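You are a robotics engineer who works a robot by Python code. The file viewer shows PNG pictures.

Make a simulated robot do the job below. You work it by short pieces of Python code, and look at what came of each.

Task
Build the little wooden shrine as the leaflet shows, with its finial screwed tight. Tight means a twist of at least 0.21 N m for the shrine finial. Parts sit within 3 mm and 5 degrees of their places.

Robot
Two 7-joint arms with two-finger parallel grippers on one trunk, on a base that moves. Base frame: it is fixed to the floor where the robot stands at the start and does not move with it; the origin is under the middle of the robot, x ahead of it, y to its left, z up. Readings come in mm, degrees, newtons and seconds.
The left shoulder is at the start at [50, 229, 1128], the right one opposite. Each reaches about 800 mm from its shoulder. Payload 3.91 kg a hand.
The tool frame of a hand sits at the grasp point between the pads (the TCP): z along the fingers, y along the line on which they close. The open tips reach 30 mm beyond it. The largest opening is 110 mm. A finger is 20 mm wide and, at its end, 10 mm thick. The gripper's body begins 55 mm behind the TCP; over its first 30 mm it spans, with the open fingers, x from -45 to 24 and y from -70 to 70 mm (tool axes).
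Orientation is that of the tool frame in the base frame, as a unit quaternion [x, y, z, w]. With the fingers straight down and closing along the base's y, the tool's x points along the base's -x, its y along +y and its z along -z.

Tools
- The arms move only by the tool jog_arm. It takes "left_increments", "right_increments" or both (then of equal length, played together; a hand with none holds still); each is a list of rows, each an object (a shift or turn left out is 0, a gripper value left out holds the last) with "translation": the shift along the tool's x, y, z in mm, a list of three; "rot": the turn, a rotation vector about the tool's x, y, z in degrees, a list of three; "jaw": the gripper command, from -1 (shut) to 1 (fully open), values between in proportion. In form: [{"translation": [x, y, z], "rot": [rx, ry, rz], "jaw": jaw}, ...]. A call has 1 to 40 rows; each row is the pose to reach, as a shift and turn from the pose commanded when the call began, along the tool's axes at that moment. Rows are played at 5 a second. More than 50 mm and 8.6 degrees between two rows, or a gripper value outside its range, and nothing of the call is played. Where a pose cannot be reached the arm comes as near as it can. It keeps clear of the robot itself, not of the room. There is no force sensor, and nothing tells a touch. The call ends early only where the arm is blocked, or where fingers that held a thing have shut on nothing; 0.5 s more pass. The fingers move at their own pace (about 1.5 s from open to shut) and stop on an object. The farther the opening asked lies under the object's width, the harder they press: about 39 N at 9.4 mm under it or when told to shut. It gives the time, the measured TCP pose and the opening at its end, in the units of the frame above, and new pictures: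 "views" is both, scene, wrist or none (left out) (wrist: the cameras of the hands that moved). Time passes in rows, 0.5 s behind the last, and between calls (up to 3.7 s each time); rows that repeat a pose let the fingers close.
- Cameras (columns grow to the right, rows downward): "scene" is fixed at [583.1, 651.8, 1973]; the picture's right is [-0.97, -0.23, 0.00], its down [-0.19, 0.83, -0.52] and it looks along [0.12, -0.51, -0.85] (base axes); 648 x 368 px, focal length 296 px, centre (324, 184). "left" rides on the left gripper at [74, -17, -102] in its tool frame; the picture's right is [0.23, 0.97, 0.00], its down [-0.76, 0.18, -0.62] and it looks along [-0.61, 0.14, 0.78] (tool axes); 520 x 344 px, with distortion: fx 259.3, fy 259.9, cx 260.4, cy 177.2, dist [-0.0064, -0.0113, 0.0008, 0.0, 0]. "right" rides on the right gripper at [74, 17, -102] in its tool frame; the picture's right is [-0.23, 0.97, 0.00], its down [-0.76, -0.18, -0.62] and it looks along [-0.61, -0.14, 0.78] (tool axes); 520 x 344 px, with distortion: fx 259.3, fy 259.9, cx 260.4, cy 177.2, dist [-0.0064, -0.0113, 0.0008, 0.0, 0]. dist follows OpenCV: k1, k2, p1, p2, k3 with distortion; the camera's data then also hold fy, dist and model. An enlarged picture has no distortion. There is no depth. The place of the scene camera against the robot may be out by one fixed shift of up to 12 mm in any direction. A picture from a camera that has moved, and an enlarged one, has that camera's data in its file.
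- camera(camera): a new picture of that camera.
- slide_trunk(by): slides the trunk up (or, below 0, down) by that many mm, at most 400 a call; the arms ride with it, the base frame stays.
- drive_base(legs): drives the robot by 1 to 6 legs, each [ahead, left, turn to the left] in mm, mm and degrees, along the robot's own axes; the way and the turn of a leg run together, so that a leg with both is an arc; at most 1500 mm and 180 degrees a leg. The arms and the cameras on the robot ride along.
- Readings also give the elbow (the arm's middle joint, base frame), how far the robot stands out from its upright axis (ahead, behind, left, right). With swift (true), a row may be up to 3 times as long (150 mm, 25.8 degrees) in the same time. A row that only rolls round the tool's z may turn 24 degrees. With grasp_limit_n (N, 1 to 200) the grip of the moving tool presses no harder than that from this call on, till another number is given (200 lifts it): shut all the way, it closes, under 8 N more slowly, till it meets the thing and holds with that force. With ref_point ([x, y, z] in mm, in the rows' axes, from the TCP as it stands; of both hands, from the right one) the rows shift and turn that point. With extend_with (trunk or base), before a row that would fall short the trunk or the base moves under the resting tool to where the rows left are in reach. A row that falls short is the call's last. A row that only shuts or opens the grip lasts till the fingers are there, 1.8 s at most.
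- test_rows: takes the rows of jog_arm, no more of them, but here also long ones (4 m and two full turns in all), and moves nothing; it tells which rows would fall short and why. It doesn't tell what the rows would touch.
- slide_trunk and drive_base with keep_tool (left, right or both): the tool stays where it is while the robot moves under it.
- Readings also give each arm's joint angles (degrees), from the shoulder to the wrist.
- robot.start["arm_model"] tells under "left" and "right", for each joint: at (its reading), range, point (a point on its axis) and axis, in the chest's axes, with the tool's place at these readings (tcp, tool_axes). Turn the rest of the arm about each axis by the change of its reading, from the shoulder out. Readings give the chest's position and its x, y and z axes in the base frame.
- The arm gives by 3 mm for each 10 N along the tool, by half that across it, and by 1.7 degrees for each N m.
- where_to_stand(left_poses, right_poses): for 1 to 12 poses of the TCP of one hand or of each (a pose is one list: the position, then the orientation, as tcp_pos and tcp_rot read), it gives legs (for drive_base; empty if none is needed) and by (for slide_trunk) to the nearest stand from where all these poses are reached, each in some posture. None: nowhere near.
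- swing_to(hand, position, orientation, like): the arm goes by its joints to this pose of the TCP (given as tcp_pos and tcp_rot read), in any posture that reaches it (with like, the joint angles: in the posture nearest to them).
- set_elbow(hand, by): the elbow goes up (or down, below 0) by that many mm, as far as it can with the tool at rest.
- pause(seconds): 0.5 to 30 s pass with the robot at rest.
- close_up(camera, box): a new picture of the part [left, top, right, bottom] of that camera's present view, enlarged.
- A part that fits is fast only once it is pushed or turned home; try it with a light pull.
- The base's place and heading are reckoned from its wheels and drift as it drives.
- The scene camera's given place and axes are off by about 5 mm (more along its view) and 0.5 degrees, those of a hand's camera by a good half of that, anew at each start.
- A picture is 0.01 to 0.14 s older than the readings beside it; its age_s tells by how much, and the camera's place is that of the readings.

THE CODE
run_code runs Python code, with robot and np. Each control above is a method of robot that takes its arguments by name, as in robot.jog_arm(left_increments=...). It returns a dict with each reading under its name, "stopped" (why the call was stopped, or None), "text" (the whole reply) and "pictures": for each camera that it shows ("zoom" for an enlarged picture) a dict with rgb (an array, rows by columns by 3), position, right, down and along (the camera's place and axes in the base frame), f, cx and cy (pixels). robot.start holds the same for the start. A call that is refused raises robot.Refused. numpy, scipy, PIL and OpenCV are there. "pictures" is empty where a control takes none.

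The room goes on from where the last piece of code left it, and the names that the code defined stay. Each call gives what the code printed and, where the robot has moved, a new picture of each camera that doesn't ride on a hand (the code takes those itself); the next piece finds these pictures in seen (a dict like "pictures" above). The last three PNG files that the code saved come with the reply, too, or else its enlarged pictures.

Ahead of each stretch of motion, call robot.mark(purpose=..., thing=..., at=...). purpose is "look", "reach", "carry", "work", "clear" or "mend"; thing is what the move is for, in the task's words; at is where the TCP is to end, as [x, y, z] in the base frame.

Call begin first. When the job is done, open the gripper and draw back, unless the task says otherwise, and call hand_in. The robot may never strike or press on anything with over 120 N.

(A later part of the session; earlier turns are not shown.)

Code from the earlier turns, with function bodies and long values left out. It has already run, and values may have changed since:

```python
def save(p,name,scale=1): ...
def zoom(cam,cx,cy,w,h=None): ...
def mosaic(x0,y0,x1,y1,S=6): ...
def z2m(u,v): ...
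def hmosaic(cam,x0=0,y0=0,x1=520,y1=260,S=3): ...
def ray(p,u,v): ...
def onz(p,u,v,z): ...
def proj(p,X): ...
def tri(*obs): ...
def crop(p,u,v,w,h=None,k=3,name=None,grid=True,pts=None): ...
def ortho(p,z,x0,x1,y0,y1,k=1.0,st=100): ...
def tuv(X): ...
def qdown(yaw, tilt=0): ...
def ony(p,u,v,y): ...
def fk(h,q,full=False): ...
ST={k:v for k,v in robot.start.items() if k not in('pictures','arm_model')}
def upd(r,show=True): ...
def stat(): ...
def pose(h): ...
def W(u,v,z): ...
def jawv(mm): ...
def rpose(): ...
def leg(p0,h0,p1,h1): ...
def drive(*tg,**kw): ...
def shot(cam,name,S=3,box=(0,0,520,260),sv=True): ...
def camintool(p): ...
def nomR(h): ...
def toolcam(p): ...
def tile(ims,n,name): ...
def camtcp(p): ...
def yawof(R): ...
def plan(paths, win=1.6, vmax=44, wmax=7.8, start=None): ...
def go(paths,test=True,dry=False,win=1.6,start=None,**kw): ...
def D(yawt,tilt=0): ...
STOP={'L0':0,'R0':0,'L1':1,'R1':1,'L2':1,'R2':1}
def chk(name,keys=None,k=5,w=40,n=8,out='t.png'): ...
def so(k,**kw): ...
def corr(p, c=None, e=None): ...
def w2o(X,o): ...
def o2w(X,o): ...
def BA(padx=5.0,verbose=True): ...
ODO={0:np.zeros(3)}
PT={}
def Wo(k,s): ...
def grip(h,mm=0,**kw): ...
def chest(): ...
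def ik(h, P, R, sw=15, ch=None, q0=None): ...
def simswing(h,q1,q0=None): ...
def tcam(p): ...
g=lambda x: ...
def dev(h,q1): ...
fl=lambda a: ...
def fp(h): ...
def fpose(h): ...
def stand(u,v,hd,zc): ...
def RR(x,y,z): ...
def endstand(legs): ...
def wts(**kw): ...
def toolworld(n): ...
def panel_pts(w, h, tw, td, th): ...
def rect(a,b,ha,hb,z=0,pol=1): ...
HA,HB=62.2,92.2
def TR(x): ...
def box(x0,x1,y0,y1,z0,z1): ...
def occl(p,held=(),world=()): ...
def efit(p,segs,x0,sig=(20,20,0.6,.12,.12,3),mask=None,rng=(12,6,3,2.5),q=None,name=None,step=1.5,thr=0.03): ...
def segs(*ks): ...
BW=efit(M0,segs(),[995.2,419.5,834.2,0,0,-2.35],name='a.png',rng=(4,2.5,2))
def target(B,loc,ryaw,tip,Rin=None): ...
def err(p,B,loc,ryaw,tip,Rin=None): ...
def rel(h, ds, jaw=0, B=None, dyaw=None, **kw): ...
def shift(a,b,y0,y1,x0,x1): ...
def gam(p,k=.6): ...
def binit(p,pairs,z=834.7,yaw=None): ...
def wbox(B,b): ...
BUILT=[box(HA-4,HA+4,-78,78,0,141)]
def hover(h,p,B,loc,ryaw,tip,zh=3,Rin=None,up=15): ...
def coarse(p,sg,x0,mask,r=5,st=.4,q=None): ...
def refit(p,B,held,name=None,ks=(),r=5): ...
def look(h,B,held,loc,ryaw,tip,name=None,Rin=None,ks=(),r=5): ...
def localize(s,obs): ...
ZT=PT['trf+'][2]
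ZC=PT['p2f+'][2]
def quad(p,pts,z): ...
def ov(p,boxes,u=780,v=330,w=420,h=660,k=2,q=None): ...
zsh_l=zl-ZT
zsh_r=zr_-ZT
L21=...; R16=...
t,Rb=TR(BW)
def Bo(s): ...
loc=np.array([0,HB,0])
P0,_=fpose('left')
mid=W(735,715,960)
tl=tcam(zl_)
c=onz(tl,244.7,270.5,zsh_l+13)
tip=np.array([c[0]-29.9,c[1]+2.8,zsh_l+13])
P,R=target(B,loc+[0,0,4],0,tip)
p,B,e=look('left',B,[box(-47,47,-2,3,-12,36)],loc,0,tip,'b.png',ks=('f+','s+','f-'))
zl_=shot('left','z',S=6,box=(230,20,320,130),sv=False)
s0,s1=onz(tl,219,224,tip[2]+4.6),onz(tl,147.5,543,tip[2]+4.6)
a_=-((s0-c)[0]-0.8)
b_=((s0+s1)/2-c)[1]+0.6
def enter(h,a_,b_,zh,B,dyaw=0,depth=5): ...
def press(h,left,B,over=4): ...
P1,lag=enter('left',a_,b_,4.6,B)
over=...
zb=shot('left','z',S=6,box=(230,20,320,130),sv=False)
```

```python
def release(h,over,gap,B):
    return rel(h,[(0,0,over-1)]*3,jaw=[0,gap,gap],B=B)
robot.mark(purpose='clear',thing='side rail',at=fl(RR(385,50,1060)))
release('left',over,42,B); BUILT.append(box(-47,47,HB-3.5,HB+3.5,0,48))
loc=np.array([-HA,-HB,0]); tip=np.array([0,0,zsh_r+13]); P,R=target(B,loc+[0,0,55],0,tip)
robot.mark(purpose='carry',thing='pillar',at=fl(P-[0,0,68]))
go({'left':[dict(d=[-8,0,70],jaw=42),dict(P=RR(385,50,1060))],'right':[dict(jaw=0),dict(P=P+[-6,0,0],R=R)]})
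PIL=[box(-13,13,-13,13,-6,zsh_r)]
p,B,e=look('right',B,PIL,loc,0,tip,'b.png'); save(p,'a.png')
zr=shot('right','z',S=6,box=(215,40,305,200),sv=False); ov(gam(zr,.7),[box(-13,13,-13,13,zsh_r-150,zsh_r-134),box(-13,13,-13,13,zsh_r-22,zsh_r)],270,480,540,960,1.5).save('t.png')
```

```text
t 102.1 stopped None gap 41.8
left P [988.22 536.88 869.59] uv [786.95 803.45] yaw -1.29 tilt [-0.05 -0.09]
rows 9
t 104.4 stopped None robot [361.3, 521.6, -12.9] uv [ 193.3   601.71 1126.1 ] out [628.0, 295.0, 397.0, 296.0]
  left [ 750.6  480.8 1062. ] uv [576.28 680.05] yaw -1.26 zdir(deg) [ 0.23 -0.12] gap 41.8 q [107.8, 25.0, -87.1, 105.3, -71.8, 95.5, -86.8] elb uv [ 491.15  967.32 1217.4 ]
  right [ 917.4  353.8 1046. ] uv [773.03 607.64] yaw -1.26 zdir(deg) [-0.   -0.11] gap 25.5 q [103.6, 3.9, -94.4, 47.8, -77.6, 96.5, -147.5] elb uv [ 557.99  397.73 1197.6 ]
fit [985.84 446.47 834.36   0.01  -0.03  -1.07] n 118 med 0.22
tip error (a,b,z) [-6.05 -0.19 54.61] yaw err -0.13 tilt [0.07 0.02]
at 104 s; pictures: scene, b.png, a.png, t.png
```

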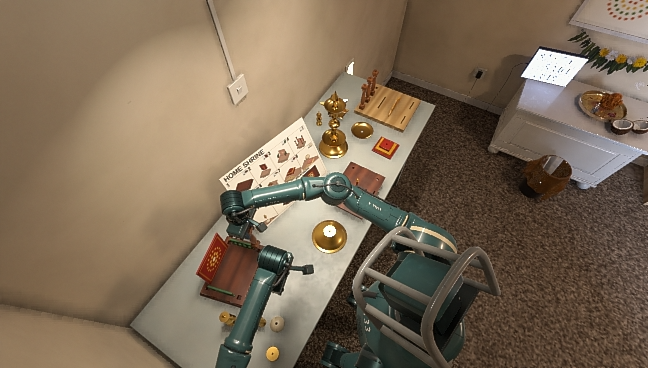

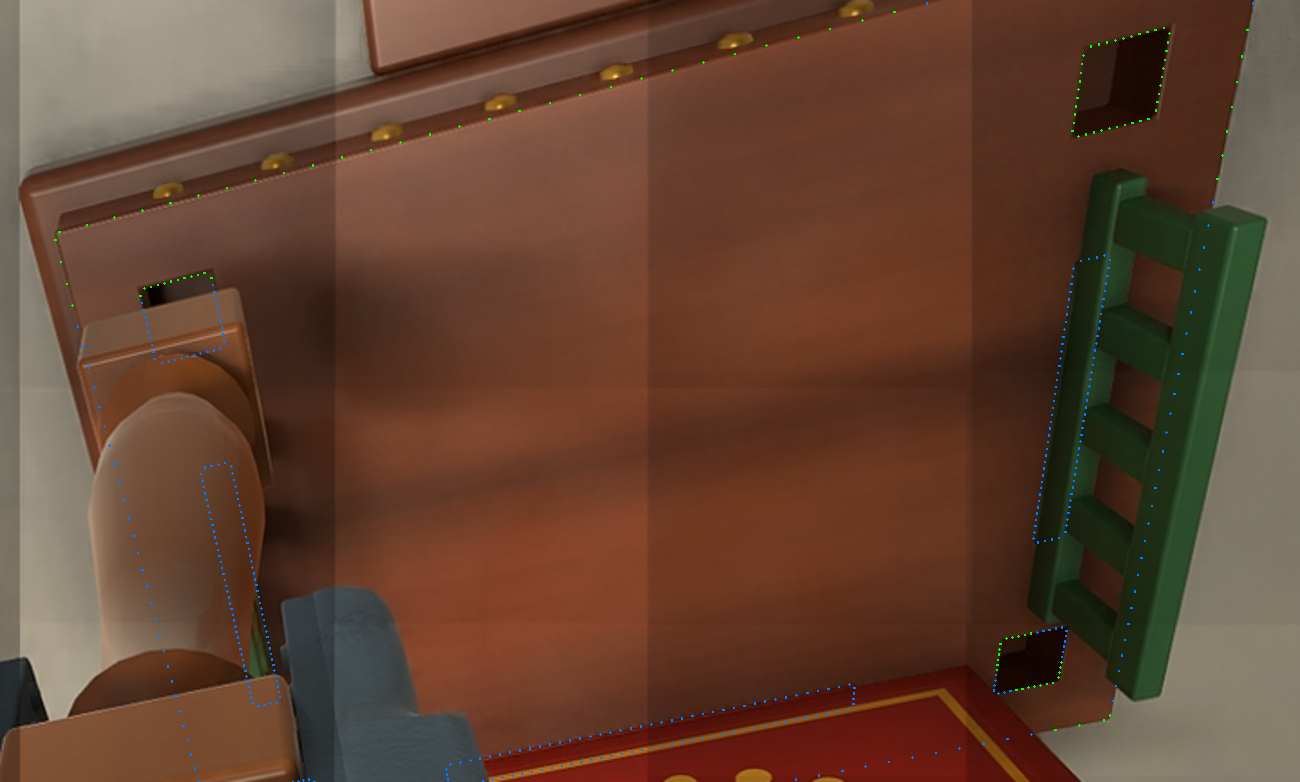

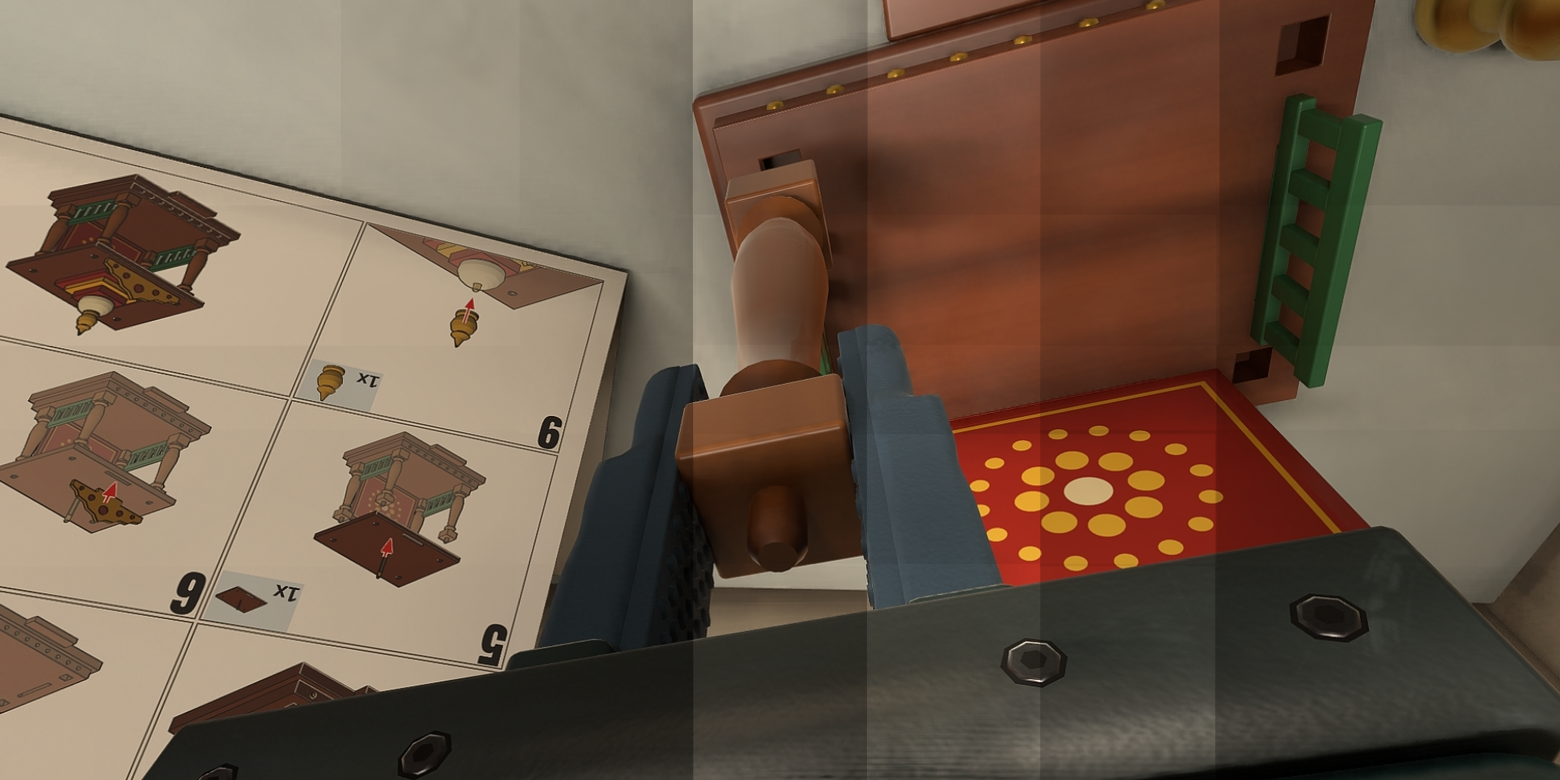

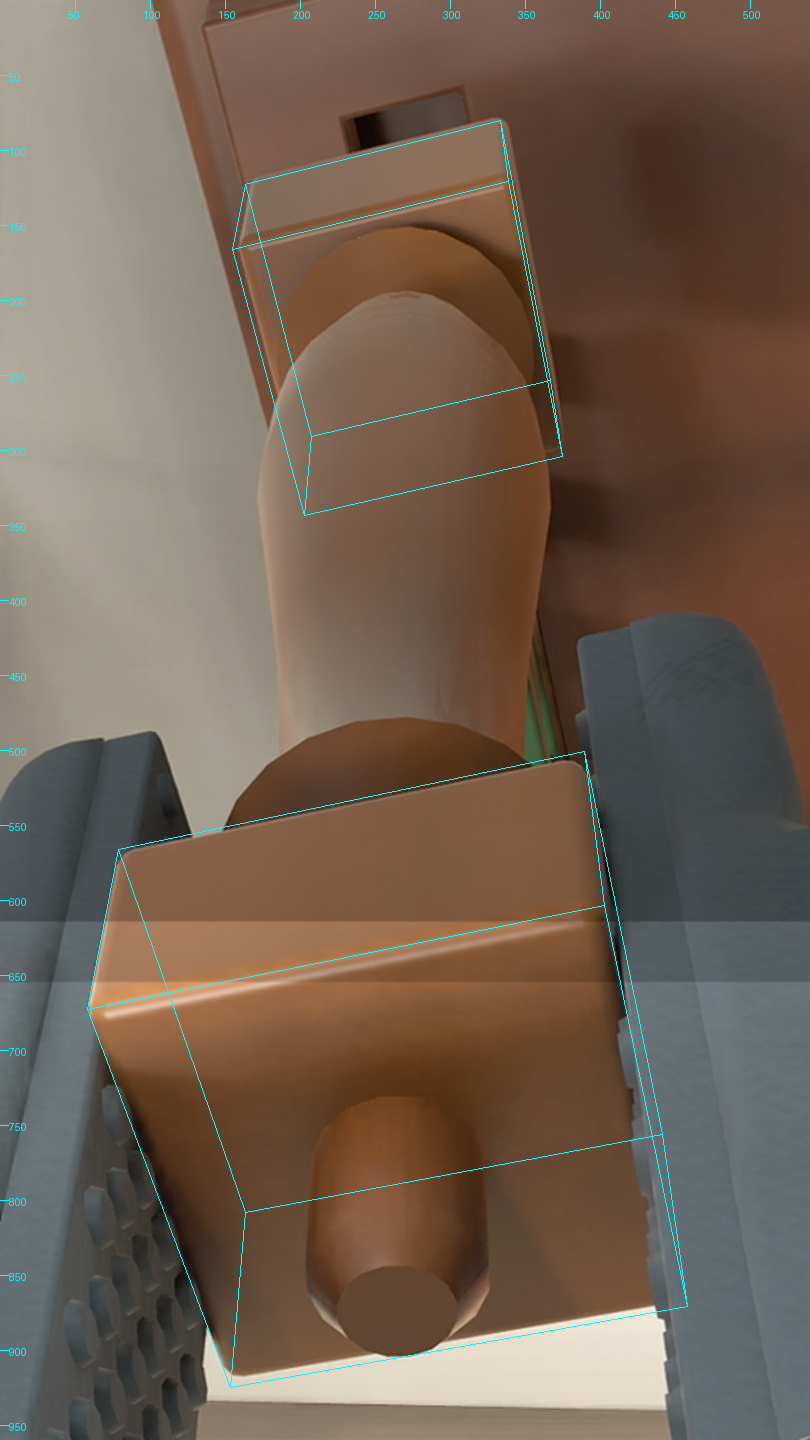

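```python
def footfit(h,zsh,x0=(0,0),name='t.png'):
    s=1 if h=='right' else -1
    z=shot(h,'z',S=6,box=(215,35,305,200) if h=='right' else (220,35,310,200),sv=False); A=np.array
    sg=[(A([12.75,-11,0.]),A([12.75,11,0.]),0),(A([11,12.95*s,0.]),A([-6,12.95*s,0.]),0),(A([11,-12.85*s,-22.]),A([-1,-12.85*s,-22.]),0)]
    x=efit(z,sg,[x0[0],x0[1],zsh,0,0,0],sig=(5,5,.01,.01,.01,.5),q=tcam(z),rng=(9,5,4),step=.7,thr=.01)
    ov(gam(z,.7),[box(-13,13,-13,13,zsh-150,zsh-134),box(-13,13,-13,13,zsh-22,zsh)+[x[0],x[1],0]],270,495,540,990,1.2).save(name)
    return np.array([x[0]*1.07,x[1]*1.07,zsh+13])
tip=footfit('right',zsh_r); print(tip)
hover('right',p,B,loc,0,tip,up=28)
p,B,e=look('right',B,PIL,loc,0,tip,'b.png')
def side(h,B,loc,name='a.png',w=60,k=3,zup=8):
    q=robot.camera(camera=h)['pictures'][h]; q['cam']=h; t,Rb=TR(B); u,v=proj(corr(q),t+Rb.apply(np.array(loc)+[0,0,zup])); print('at',u,v)
    u=int(np.clip(u,w/2,(648 if h=='scene' else 520)-w/2)); v=int(np.clip(v,w/2,340-w/2))
    z=shot(h,'z',S=6,box=(u-w//2,v-w//2,u+w//2,v+w//2),sv=False); crop(gam(z,.7),w*3,w*3,w*6,k=k,name=name); return z
zs=side('left',B,loc)
```

```text
fit [  0.67   0.29 144.26  -0.     0.     0.12] n 72 med 0.25
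[  0.72   0.31 157.26]
rows 6
t 105.9 stopped None robot [361.3, 521.6, -12.9] uv [ 193.27  601.81 1126.1 ] out [633.0, 295.0, 397.0, 298.0]
  left [ 750.4  480.6 1060.6] uv [576.15 679.8 ] yaw -1.38 zdir(deg) [ 0.11 -0.12] gap 41.8 q [107.7, 25.0, -87.1, 105.4, -71.7, 95.4, -86.7] elb uv [ 491.15  967.32 1217.4 ]
  right [924.  354.6 994.8] uv [779.1  610.35] yaw -1.26 zdir(deg) [ 0.11 -0.  ] gap 25.5 q [98.9, 4.2, -96.0, 48.9, -79.8, 91.7, -147.1] elb uv [ 567.18  395.42 1169.9 ]
fit [986.8  445.29 834.21  -0.01  -0.02  -1.2 ] n 107 med 0.24
tip error (a,b,z) [-0.8   0.45  3.66] yaw err -0.16 tilt [0.05 0.13]
at 153.41851633004376 154.66594814452213
at 106 s; pictures: scene, t.png, b.png, a.png
```

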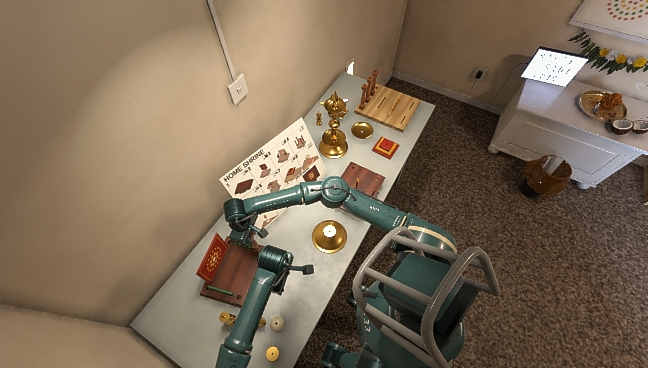

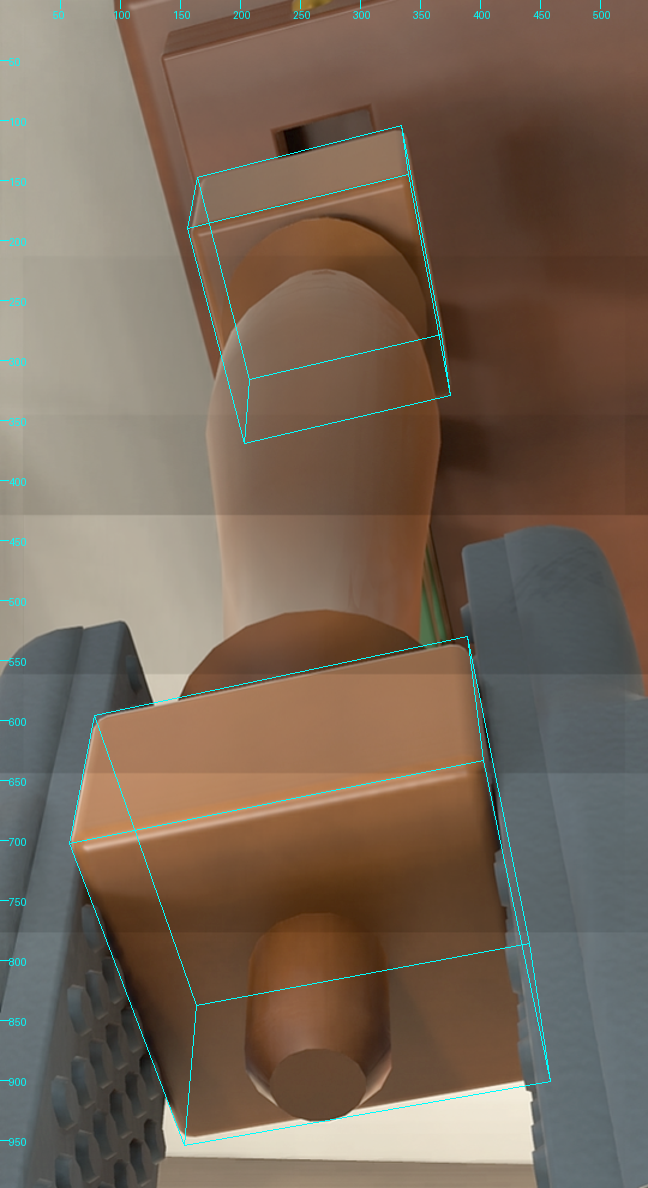

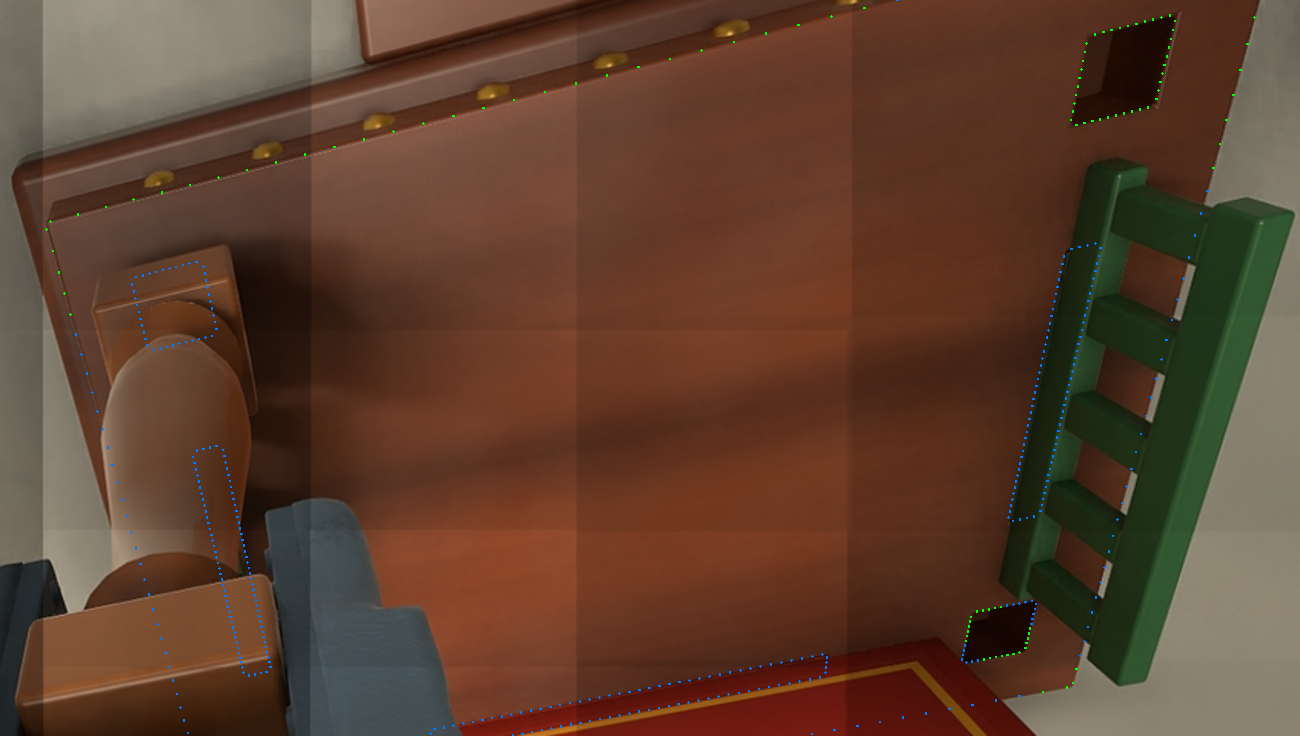

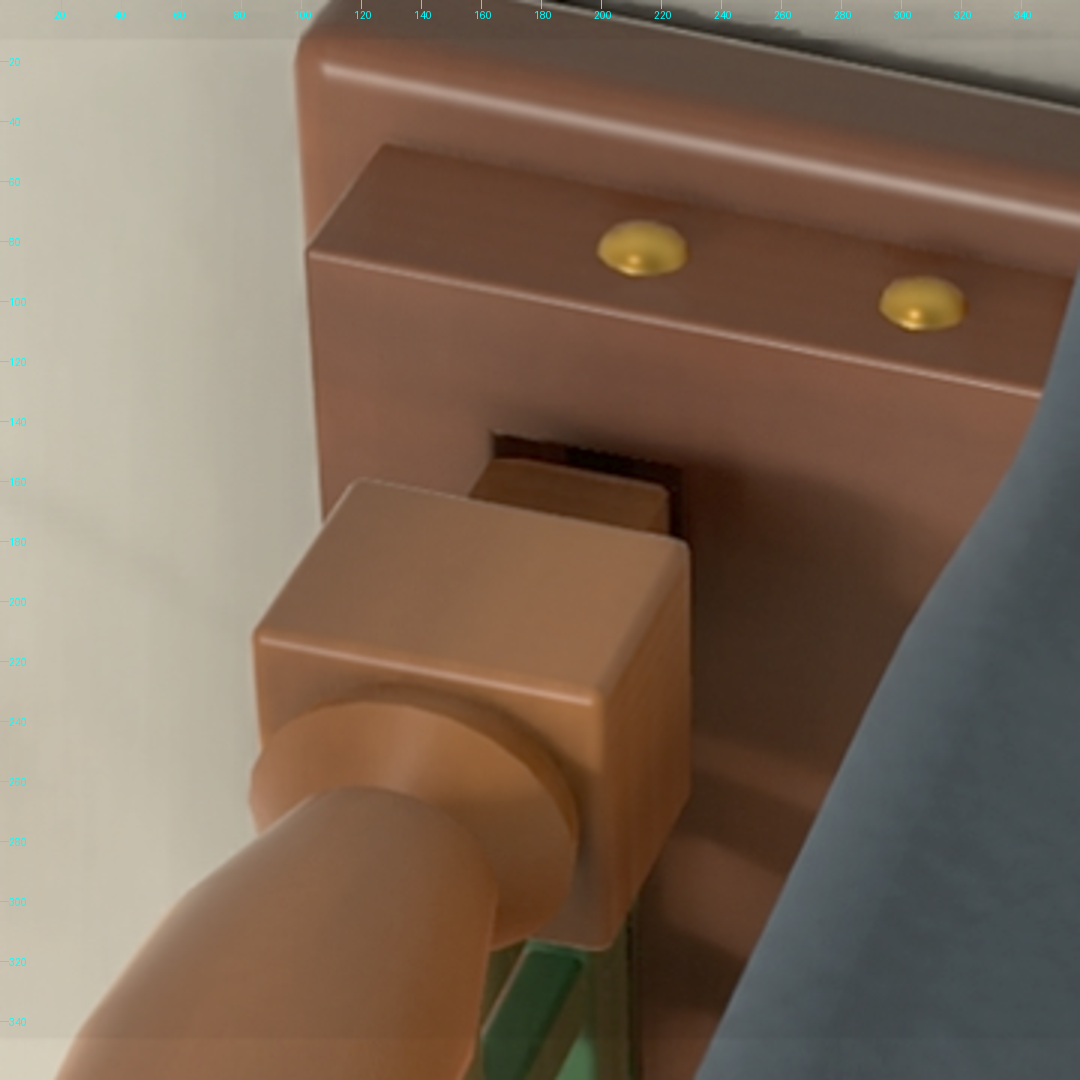

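```python
def inB(z,pts,zz,B):
    t,Rb=TR([*B[:3],0,0,B[5]]); return np.array([Rb.inv().apply(onz(corr(z),*a,B[2]+zz)-t) for a in pts])
h_=inB(zs,[(164,143.5),(227.5,155)],0,B); f_=inB(zs,[(117.5,158),(229.5,180)],16.66,B); t_=inB(zs,[(163,151),(222,161.5)],3.66,B)
print(h_,f_,t_,'\nfoot offset',f_.mean(0)-h_.mean(0)+[12.6-7.7,0,0],'tenon offset',t_.mean(0)-h_.mean(0)+[6.7-7.7,0,0])
```

```text
[[-67.42 -99.04   0.  ]
 [-67.58 -83.76   0.  ]] [[ -72.87 -104.13   16.66]
 [ -72.58  -78.37   16.66]] [[-67.8  -98.08   3.66]
 [-67.99 -84.     3.66]] 
foot offset [-0.33  0.15 16.66] tenon offset [-1.39  0.36  3.66]
at 106 s; pictures: none, as the robot has not moved
```

```python
P1,lag=enter('right',0.65,-0.3,3.7,B)
if lag<2:
    robot.mark(purpose='work',thing='pillar',at=fl(P1-[0,0,8]))
    P2,over=press('right',P1[2]-zsh_r-834.5,B); print('shoulder z',P2[2]-zsh_r)
zs=side('left',B,loc,k=2)
```

```text
t 107.0 stopped None gap 25.5
right P [923.38 354.04 986.45] uv [778.67 609.63] yaw -1.25 tilt [0.02 0.03]
lag 0.2
t 107.8 stopped None gap 25.5
right P [924.01 353.   979.07] uv [779.58 608.82] yaw -1.28 tilt [0.13 0.06]
went 7.4 over 4.3
shoulder z 834.8133235246517
at 154.09859337138514 154.39663642372872
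at 108 s; pictures: scene, a.png
```

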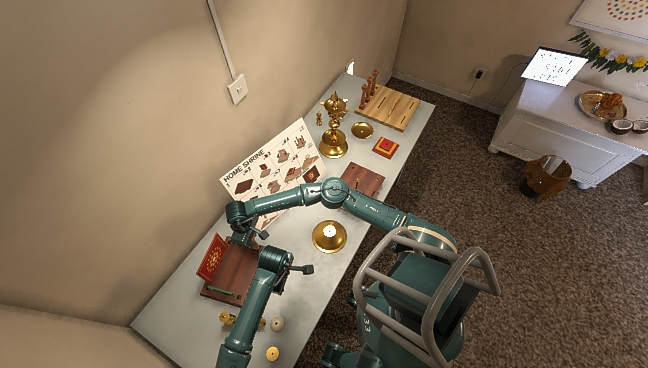

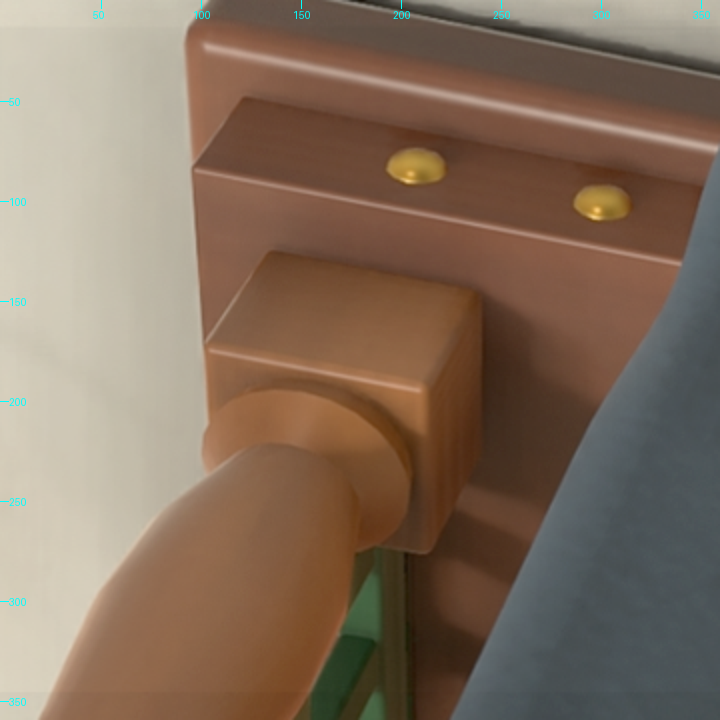

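```python
robot.mark(purpose='clear',thing='pillar',at=fl(RR(410,-200,1070)))
release('right',over,44,B); BUILT.append(box(-HA-13.5,-HA+13.5,-HB-13.5,-HB+13.5,0,162))
hd=rpose()[1]
go({'right':[dict(d=[0,0,85],jaw=44),dict(P=RR(410,-200,1070),R=qdown(hd))]})
robot.mark(purpose='reach',thing='pillars',at=fl(W(795,-325,968)))
drive((190,-392,0.5))
L22=shot('left','L22'); R17=shot('right','R17'); STOP.update(L22=7,R17=7)
```

```text
t 108.7 stopped None gap 44.0
right P [924.15 352.91 978.56] uv [779.74 608.77] yaw -1.29 tilt [ 0.11 -0.01]
rows 9
t 110.9 stopped None robot [361.3, 521.6, -12.9] uv [ 193.42  602.69 1126.9 ] out [457.0, 295.0, 397.0, 512.0]
  left [ 749.7  481.9 1060.4] uv [575.1  680.84] yaw -1.38 zdir(deg) [ 0.11 -0.12] gap 41.8 q [107.6, 25.1, -87.2, 105.5, -71.8, 95.4, -86.7] elb uv [ 491.97  969.77 1212.2 ]
  right [ 717.   232.9 1069.5] uv [616.97 433.22] yaw -12.74 zdir(deg) [-0.13 -0.1 ] gap 44.0 q [113.1, 49.1, -93.5, 109.4, -71.0, 98.2, -119.1] elb uv [ 476.23  175.93 1212.2 ]
legs [[ -44.16 -993.89   -3.69]]
t 120.0 stopped None robot [69.0, -433.4, -16.4] uv [ 193.83 -394.89 1127.6 ] out [458.0, 295.0, 397.0, 512.0]
  left [ 454.5 -498.3 1060.6] uv [ 580.81 -342.83] yaw -4.93 zdir(deg) [-0.   -0.11] gap 41.8 q [107.6, 25.0, -87.2, 105.3, -71.9, 95.4, -86.8] elb uv [ 518.15  -46.99 1215.8 ]
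  right [ 407.4 -743.7 1071.6] uv [ 607.86 -591.24] yaw -16.32 zdir(deg) [-0.13 -0.1 ] gap 44.0 q [113.1, 49.1, -93.6, 109.2, -71.0, 98.2, -119.1] elb uv [ 449.1  -842.66 1211.8 ]
at 120 s; pictures: scene, L22.png, R17.png
```

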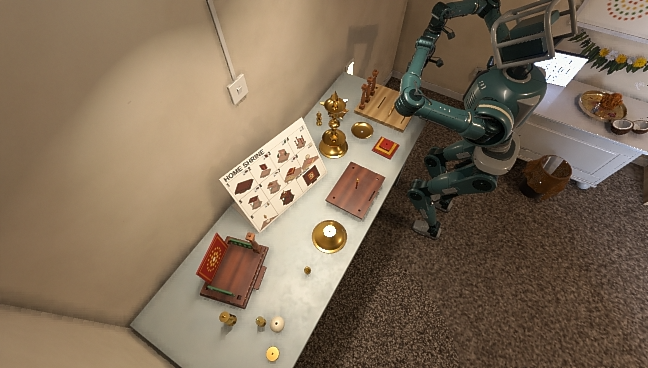

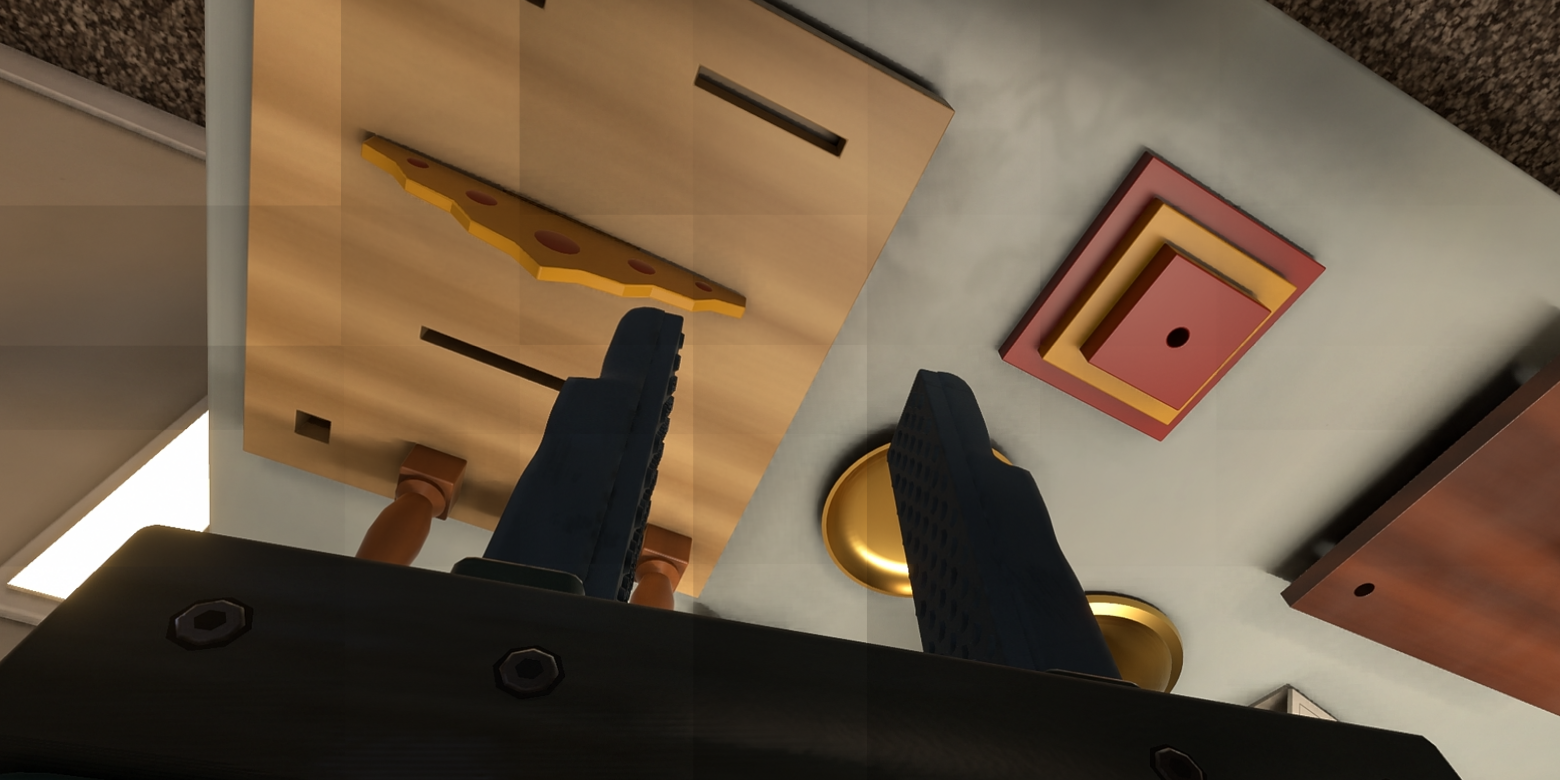

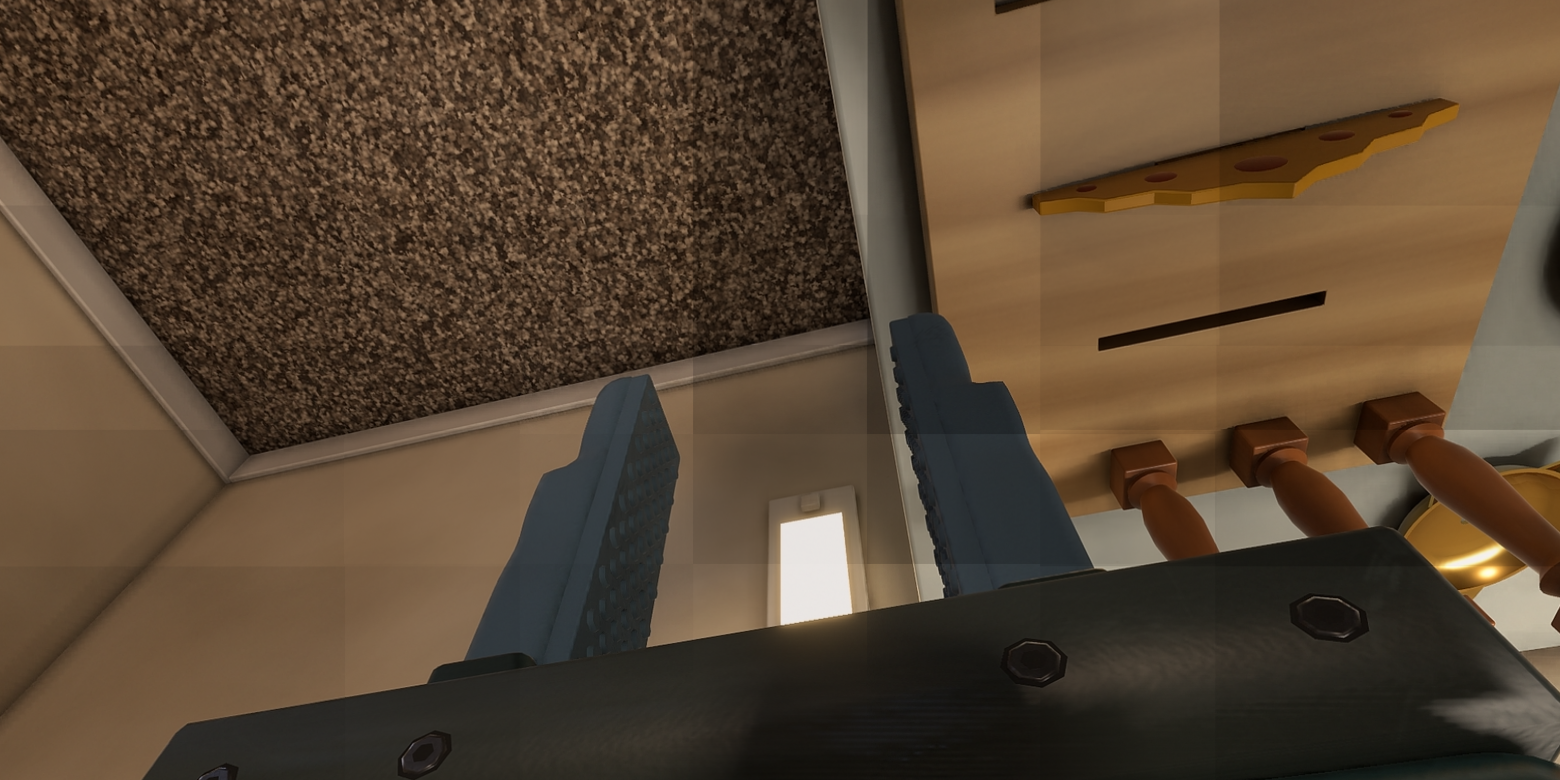

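```python
localize(7,[(L22,'trf+',(955,113)),(L22,'trb+',(697,598)),(L22,'stf-',(1149,153)),(L22,'stf+',(1325,268)),(L22,'stb+',(1161,441)),(L22,'rb-',(1364.5,590)),(R17,'cr-f',(1039,203)),(R17,'cr-b',(1040,215))])
p3=Wo('p3peg',7); ty=ODO[7][2]-0.2; print(tuv(p3))
robot.mark(purpose='reach',thing='pillar',at=fl([p3[0],p3[1],968]))
go({'right':[dict(P=[p3[0],p3[1],1030],R=D(ty),jaw=44)]})
R18=shot('right','R18',sv=False); crop(R18,800,260,300,340,k=3,name='a.png')
```

```text
odo [ 9.47 12.87  1.11] res [ 1.3 -2.3 -0.  -1.5  3.8  1.6 -0.2 -0.5 -1.4 -0.1 -2.3 -1.4  0.2  0.7  0.5  2.3]
[ 801.92 -440.14  985.1 ]
rows 7
t 121.9 stopped None robot [69.0, -433.6, -16.4] uv [ 193.7  -395.14 1127.6 ] out [656.0, 295.0, 396.0, 295.0]
  left [ 454.3 -498.6 1060.8] uv [ 580.71 -343.18] yaw -4.93 zdir(deg) [ 0.11 -0.12] gap 41.8 q [107.7, 24.9, -87.2, 105.3, -71.9, 95.4, -86.8] elb uv [ 518.15  -46.99 1215.8 ]
  right [ 637.2 -656.1 1029.3] uv [ 801.8  -440.01] yaw -16.32 zdir(deg) [-0.24 -0.08] gap 44.0 q [101.5, -0.4, -96.9, 35.3, -77.6, 95.7, -144.6] elb uv [ 551.35 -600.03 1185.6 ]
at 122 s; pictures: scene, a.png
```

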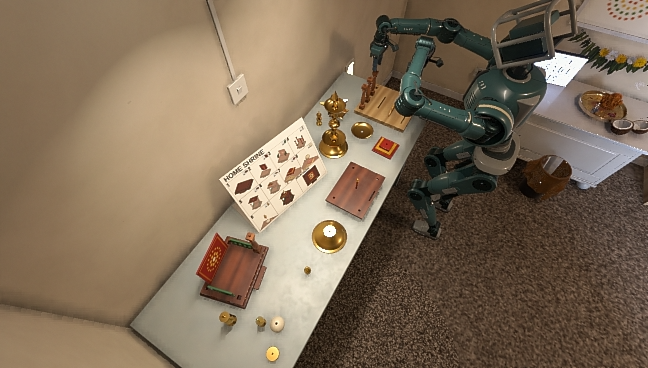

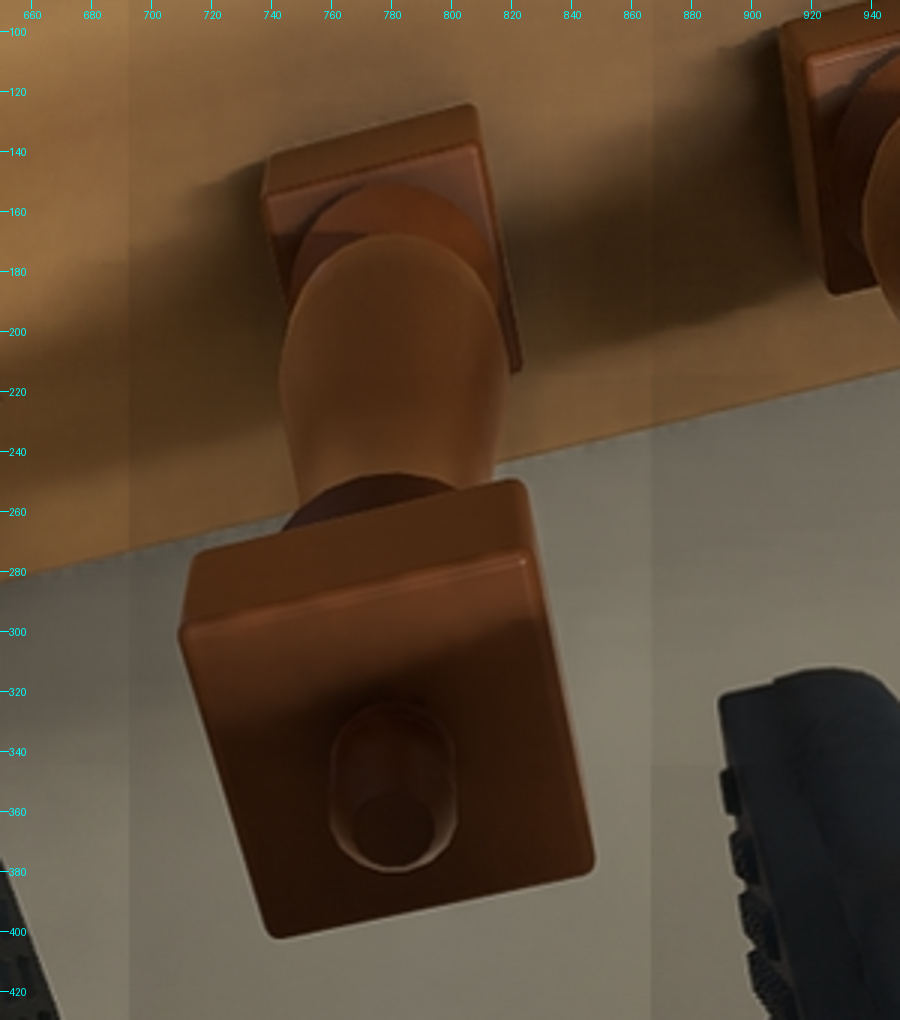

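```python
def pickpillar(h,p,pts,k90=0):
    c,y=quad(p,pts,ZC)
    go({h:[dict(P=[c[0],c[1],1008],R=qdown(y+k90),jaw=44,v=30),dict(P=[c[0],c[1],968.5],v=18)]},start={h:camtcp(p)})
    P,_=fp(h); tp=footfit(h,P[2]-ZT)
    if np.abs(tp[:2]).max()>2.5: print('off centre'); return None
    r=robot.jog_arm(**{h+'_increments':[{'translation':[0,float(tp[1]*.9),0],'jaw':-1}]*3}); upd(r,False); P2,_=fp(h); zsh=(P[2]+P2[2])/2-ZT
    print('gap',ST[h+'_finger_gap'],'zsh',zsh); return zsh
zsh_r=pickpillar('right',R18,[(708,299),(827.5,273),(848.5,380),(738.5,403.5)])
```

```text
centre [ 801.85 -439.12  973.02] sides [25.81 25.25 25.97 25.69] yaw -16.481418389268104
rows 5
t 123.1 stopped None robot [69.0, -433.6, -16.4] uv [ 193.7  -395.14 1127.6 ] out [657.0, 295.0, 396.0, 295.0]
  left [ 454.4 -498.5 1060.7] uv [ 580.77 -343.05] yaw -4.93 zdir(deg) [ 0.11 -0.12] gap 41.8 q [107.6, 25.0, -87.2, 105.3, -71.9, 95.4, -86.8] elb uv [ 518.15  -46.99 1215.8 ]
  right [ 639.2 -658.   967.7] uv [ 804.27 -441.24] yaw -16.44 zdir(deg) [0.24 0.08] gap 44.0 q [96.1, 1.9, -98.4, 40.0, -79.8, 89.2, -142.5] elb uv [ 555.62 -614.62 1157.8 ]
right P [ 638.35 -657.25  968.38] uv [ 803.23 -440.78] yaw -16.37 tilt [0.24 0.04]
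fit [ -0.     0.39 145.42   0.    -0.     0.  ] n 22 med 0.06
right P [ 637.58 -656.08  967.89] uv [ 802.16 -439.88] yaw -16.32 tilt [0.24 0.02]
gap 25.4 zsh 145.1739076867119
at 124 s; pictures: scene, t.png
```

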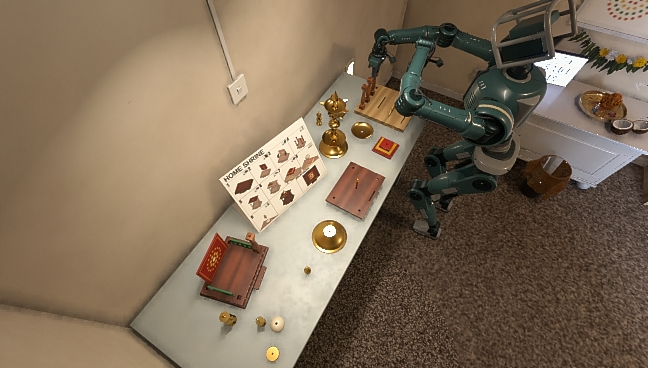

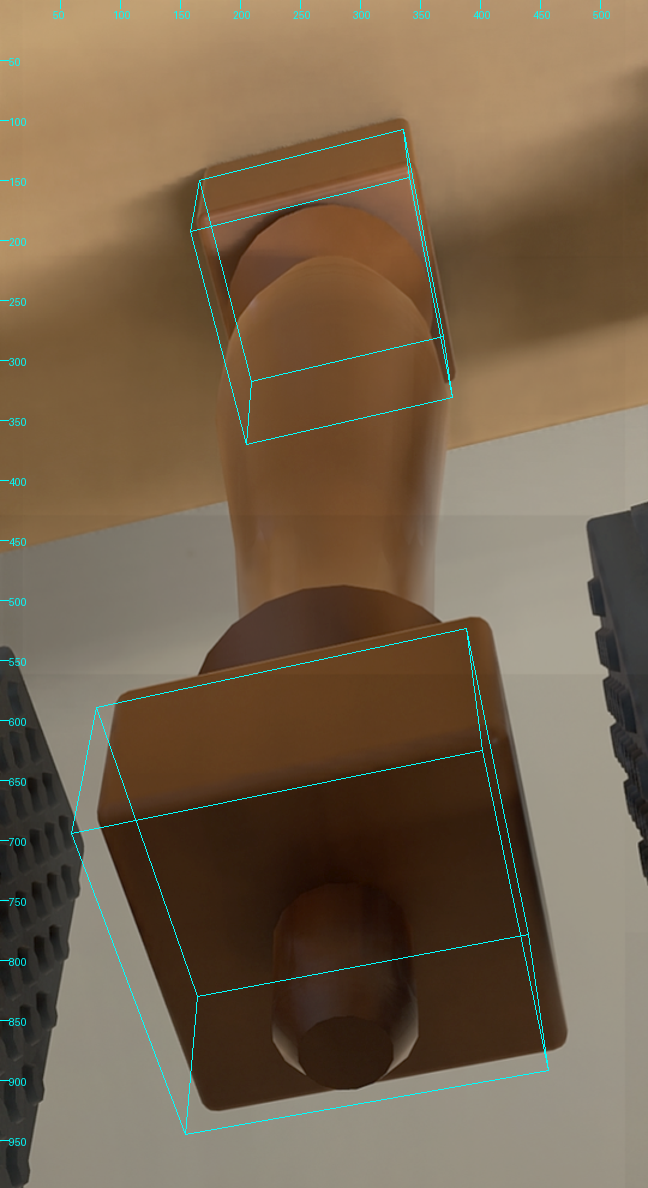

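```python
def footfit(h,zsh,x0=(0,0),name='t.png'):
    s=1 if h=='right' else -1
    z=shot(h,'z',S=6,box=(215,35,305,200) if h=='right' else (220,35,310,200),sv=False); A=np.array
    sg=[(A([12.75,-11,0.]),A([12.75,11,0.]),0),(A([11,12.95*s,0.]),A([-6,12.95*s,0.]),0),(A([11,-12.85*s,-22.]),A([-1,-12.85*s,-22.]),0)]
    x=efit(z,sg,[x0[0],x0[1],zsh,0,0,0],sig=(5,5,.01,.01,.01,.5),q=tcam(z),rng=(20,10,5,4),step=.7,thr=.01)
    ov(gam(z,.7),[box(-13,13,-13,13,zsh-150,zsh-134)+[x[0],0,0],box(-13,13,-13,13,zsh-22,zsh)+[x[0],x[1],0]],270,495,540,990,1.2).save(name)
    return np.array([x[0],x[1]*1.07,zsh+13])
robot.mark(purpose='carry',thing='pillar',at=[937,514,979])
go({'right':[dict(d=[-0.2,0.6,16],v=7,jaw=0),dict(d=[0,0,20],v=20)]})
tipr=footfit('right',zsh_r); print(tipr)
p1=Wo('p1peg',7); hd=rpose()[1]
robot.mark(purpose='reach',thing='pillar',at=fl([p1[0],p1[1],968]))
go({'right':[dict(d=[-40,-10,55],jaw=0),dict(P=RR(400,-235,1095),R=qdown(hd-8))],'left':[dict(jaw=44,d=[0,0,0]),dict(P=[p1[0],p1[1],1030],R=D(90+ty))]})
L23=shot('left','L23',sv=False); crop(L23,780,260,300,340,k=3,name='a.png')
```

```text
rows 5
t 125.7 stopped None robot [69.0, -433.5, -16.4] uv [ 193.7  -395.14 1127.6 ] out [656.0, 295.0, 396.0, 295.0]
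  left [ 454.4 -498.5 1060.7] uv [ 580.77 -343.05] yaw -4.93 zdir(deg) [-0.   -0.11] gap 41.8 q [107.6, 25.0, -87.2, 105.3, -71.9, 95.4, -86.8] elb uv [ 518.15  -46.99 1215.8 ]
  right [ 638.8 -656.8 1004.7] uv [ 803.53 -440.21] yaw -16.44 zdir(deg) [0.24 0.08] gap 25.4 q [99.3, 1.0, -97.1, 38.1, -78.8, 92.8, -143.3] elb uv [ 553.4  -604.32 1175.2 ]
fit [  1.12   0.37 145.17   0.    -0.    -0.05] n 72 med 0.26
[  1.12   0.39 158.17]
rows 13
t 128.8 stopped None robot [69.0, -433.5, -16.4] uv [ 193.7  -395.14 1128.  ] out [663.0, 295.0, 300.0, 532.0]
  left [ 671.1 -537.3 1029.2] uv [ 799.31 -316.5 ] yaw 73.90 zdir(deg) [ 0.16 -0.02] gap 45.1 q [101.7, 4.6, -96.7, 41.0, -78.1, 95.0, -53.4] elb uv [ 544.67 -156.43 1188.4 ]
  right [ 385.1 -772.8 1094.1] uv [ 595.09 -625.61] yaw -24.37 zdir(deg) [-0.14 -0.09] gap 25.4 q [115.2, 54.6, -91.3, 110.2, -69.4, 102.9, -114.5] elb uv [ 425.3  -865.98 1210.3 ]
at 129 s; pictures: scene, t.png, a.png
```

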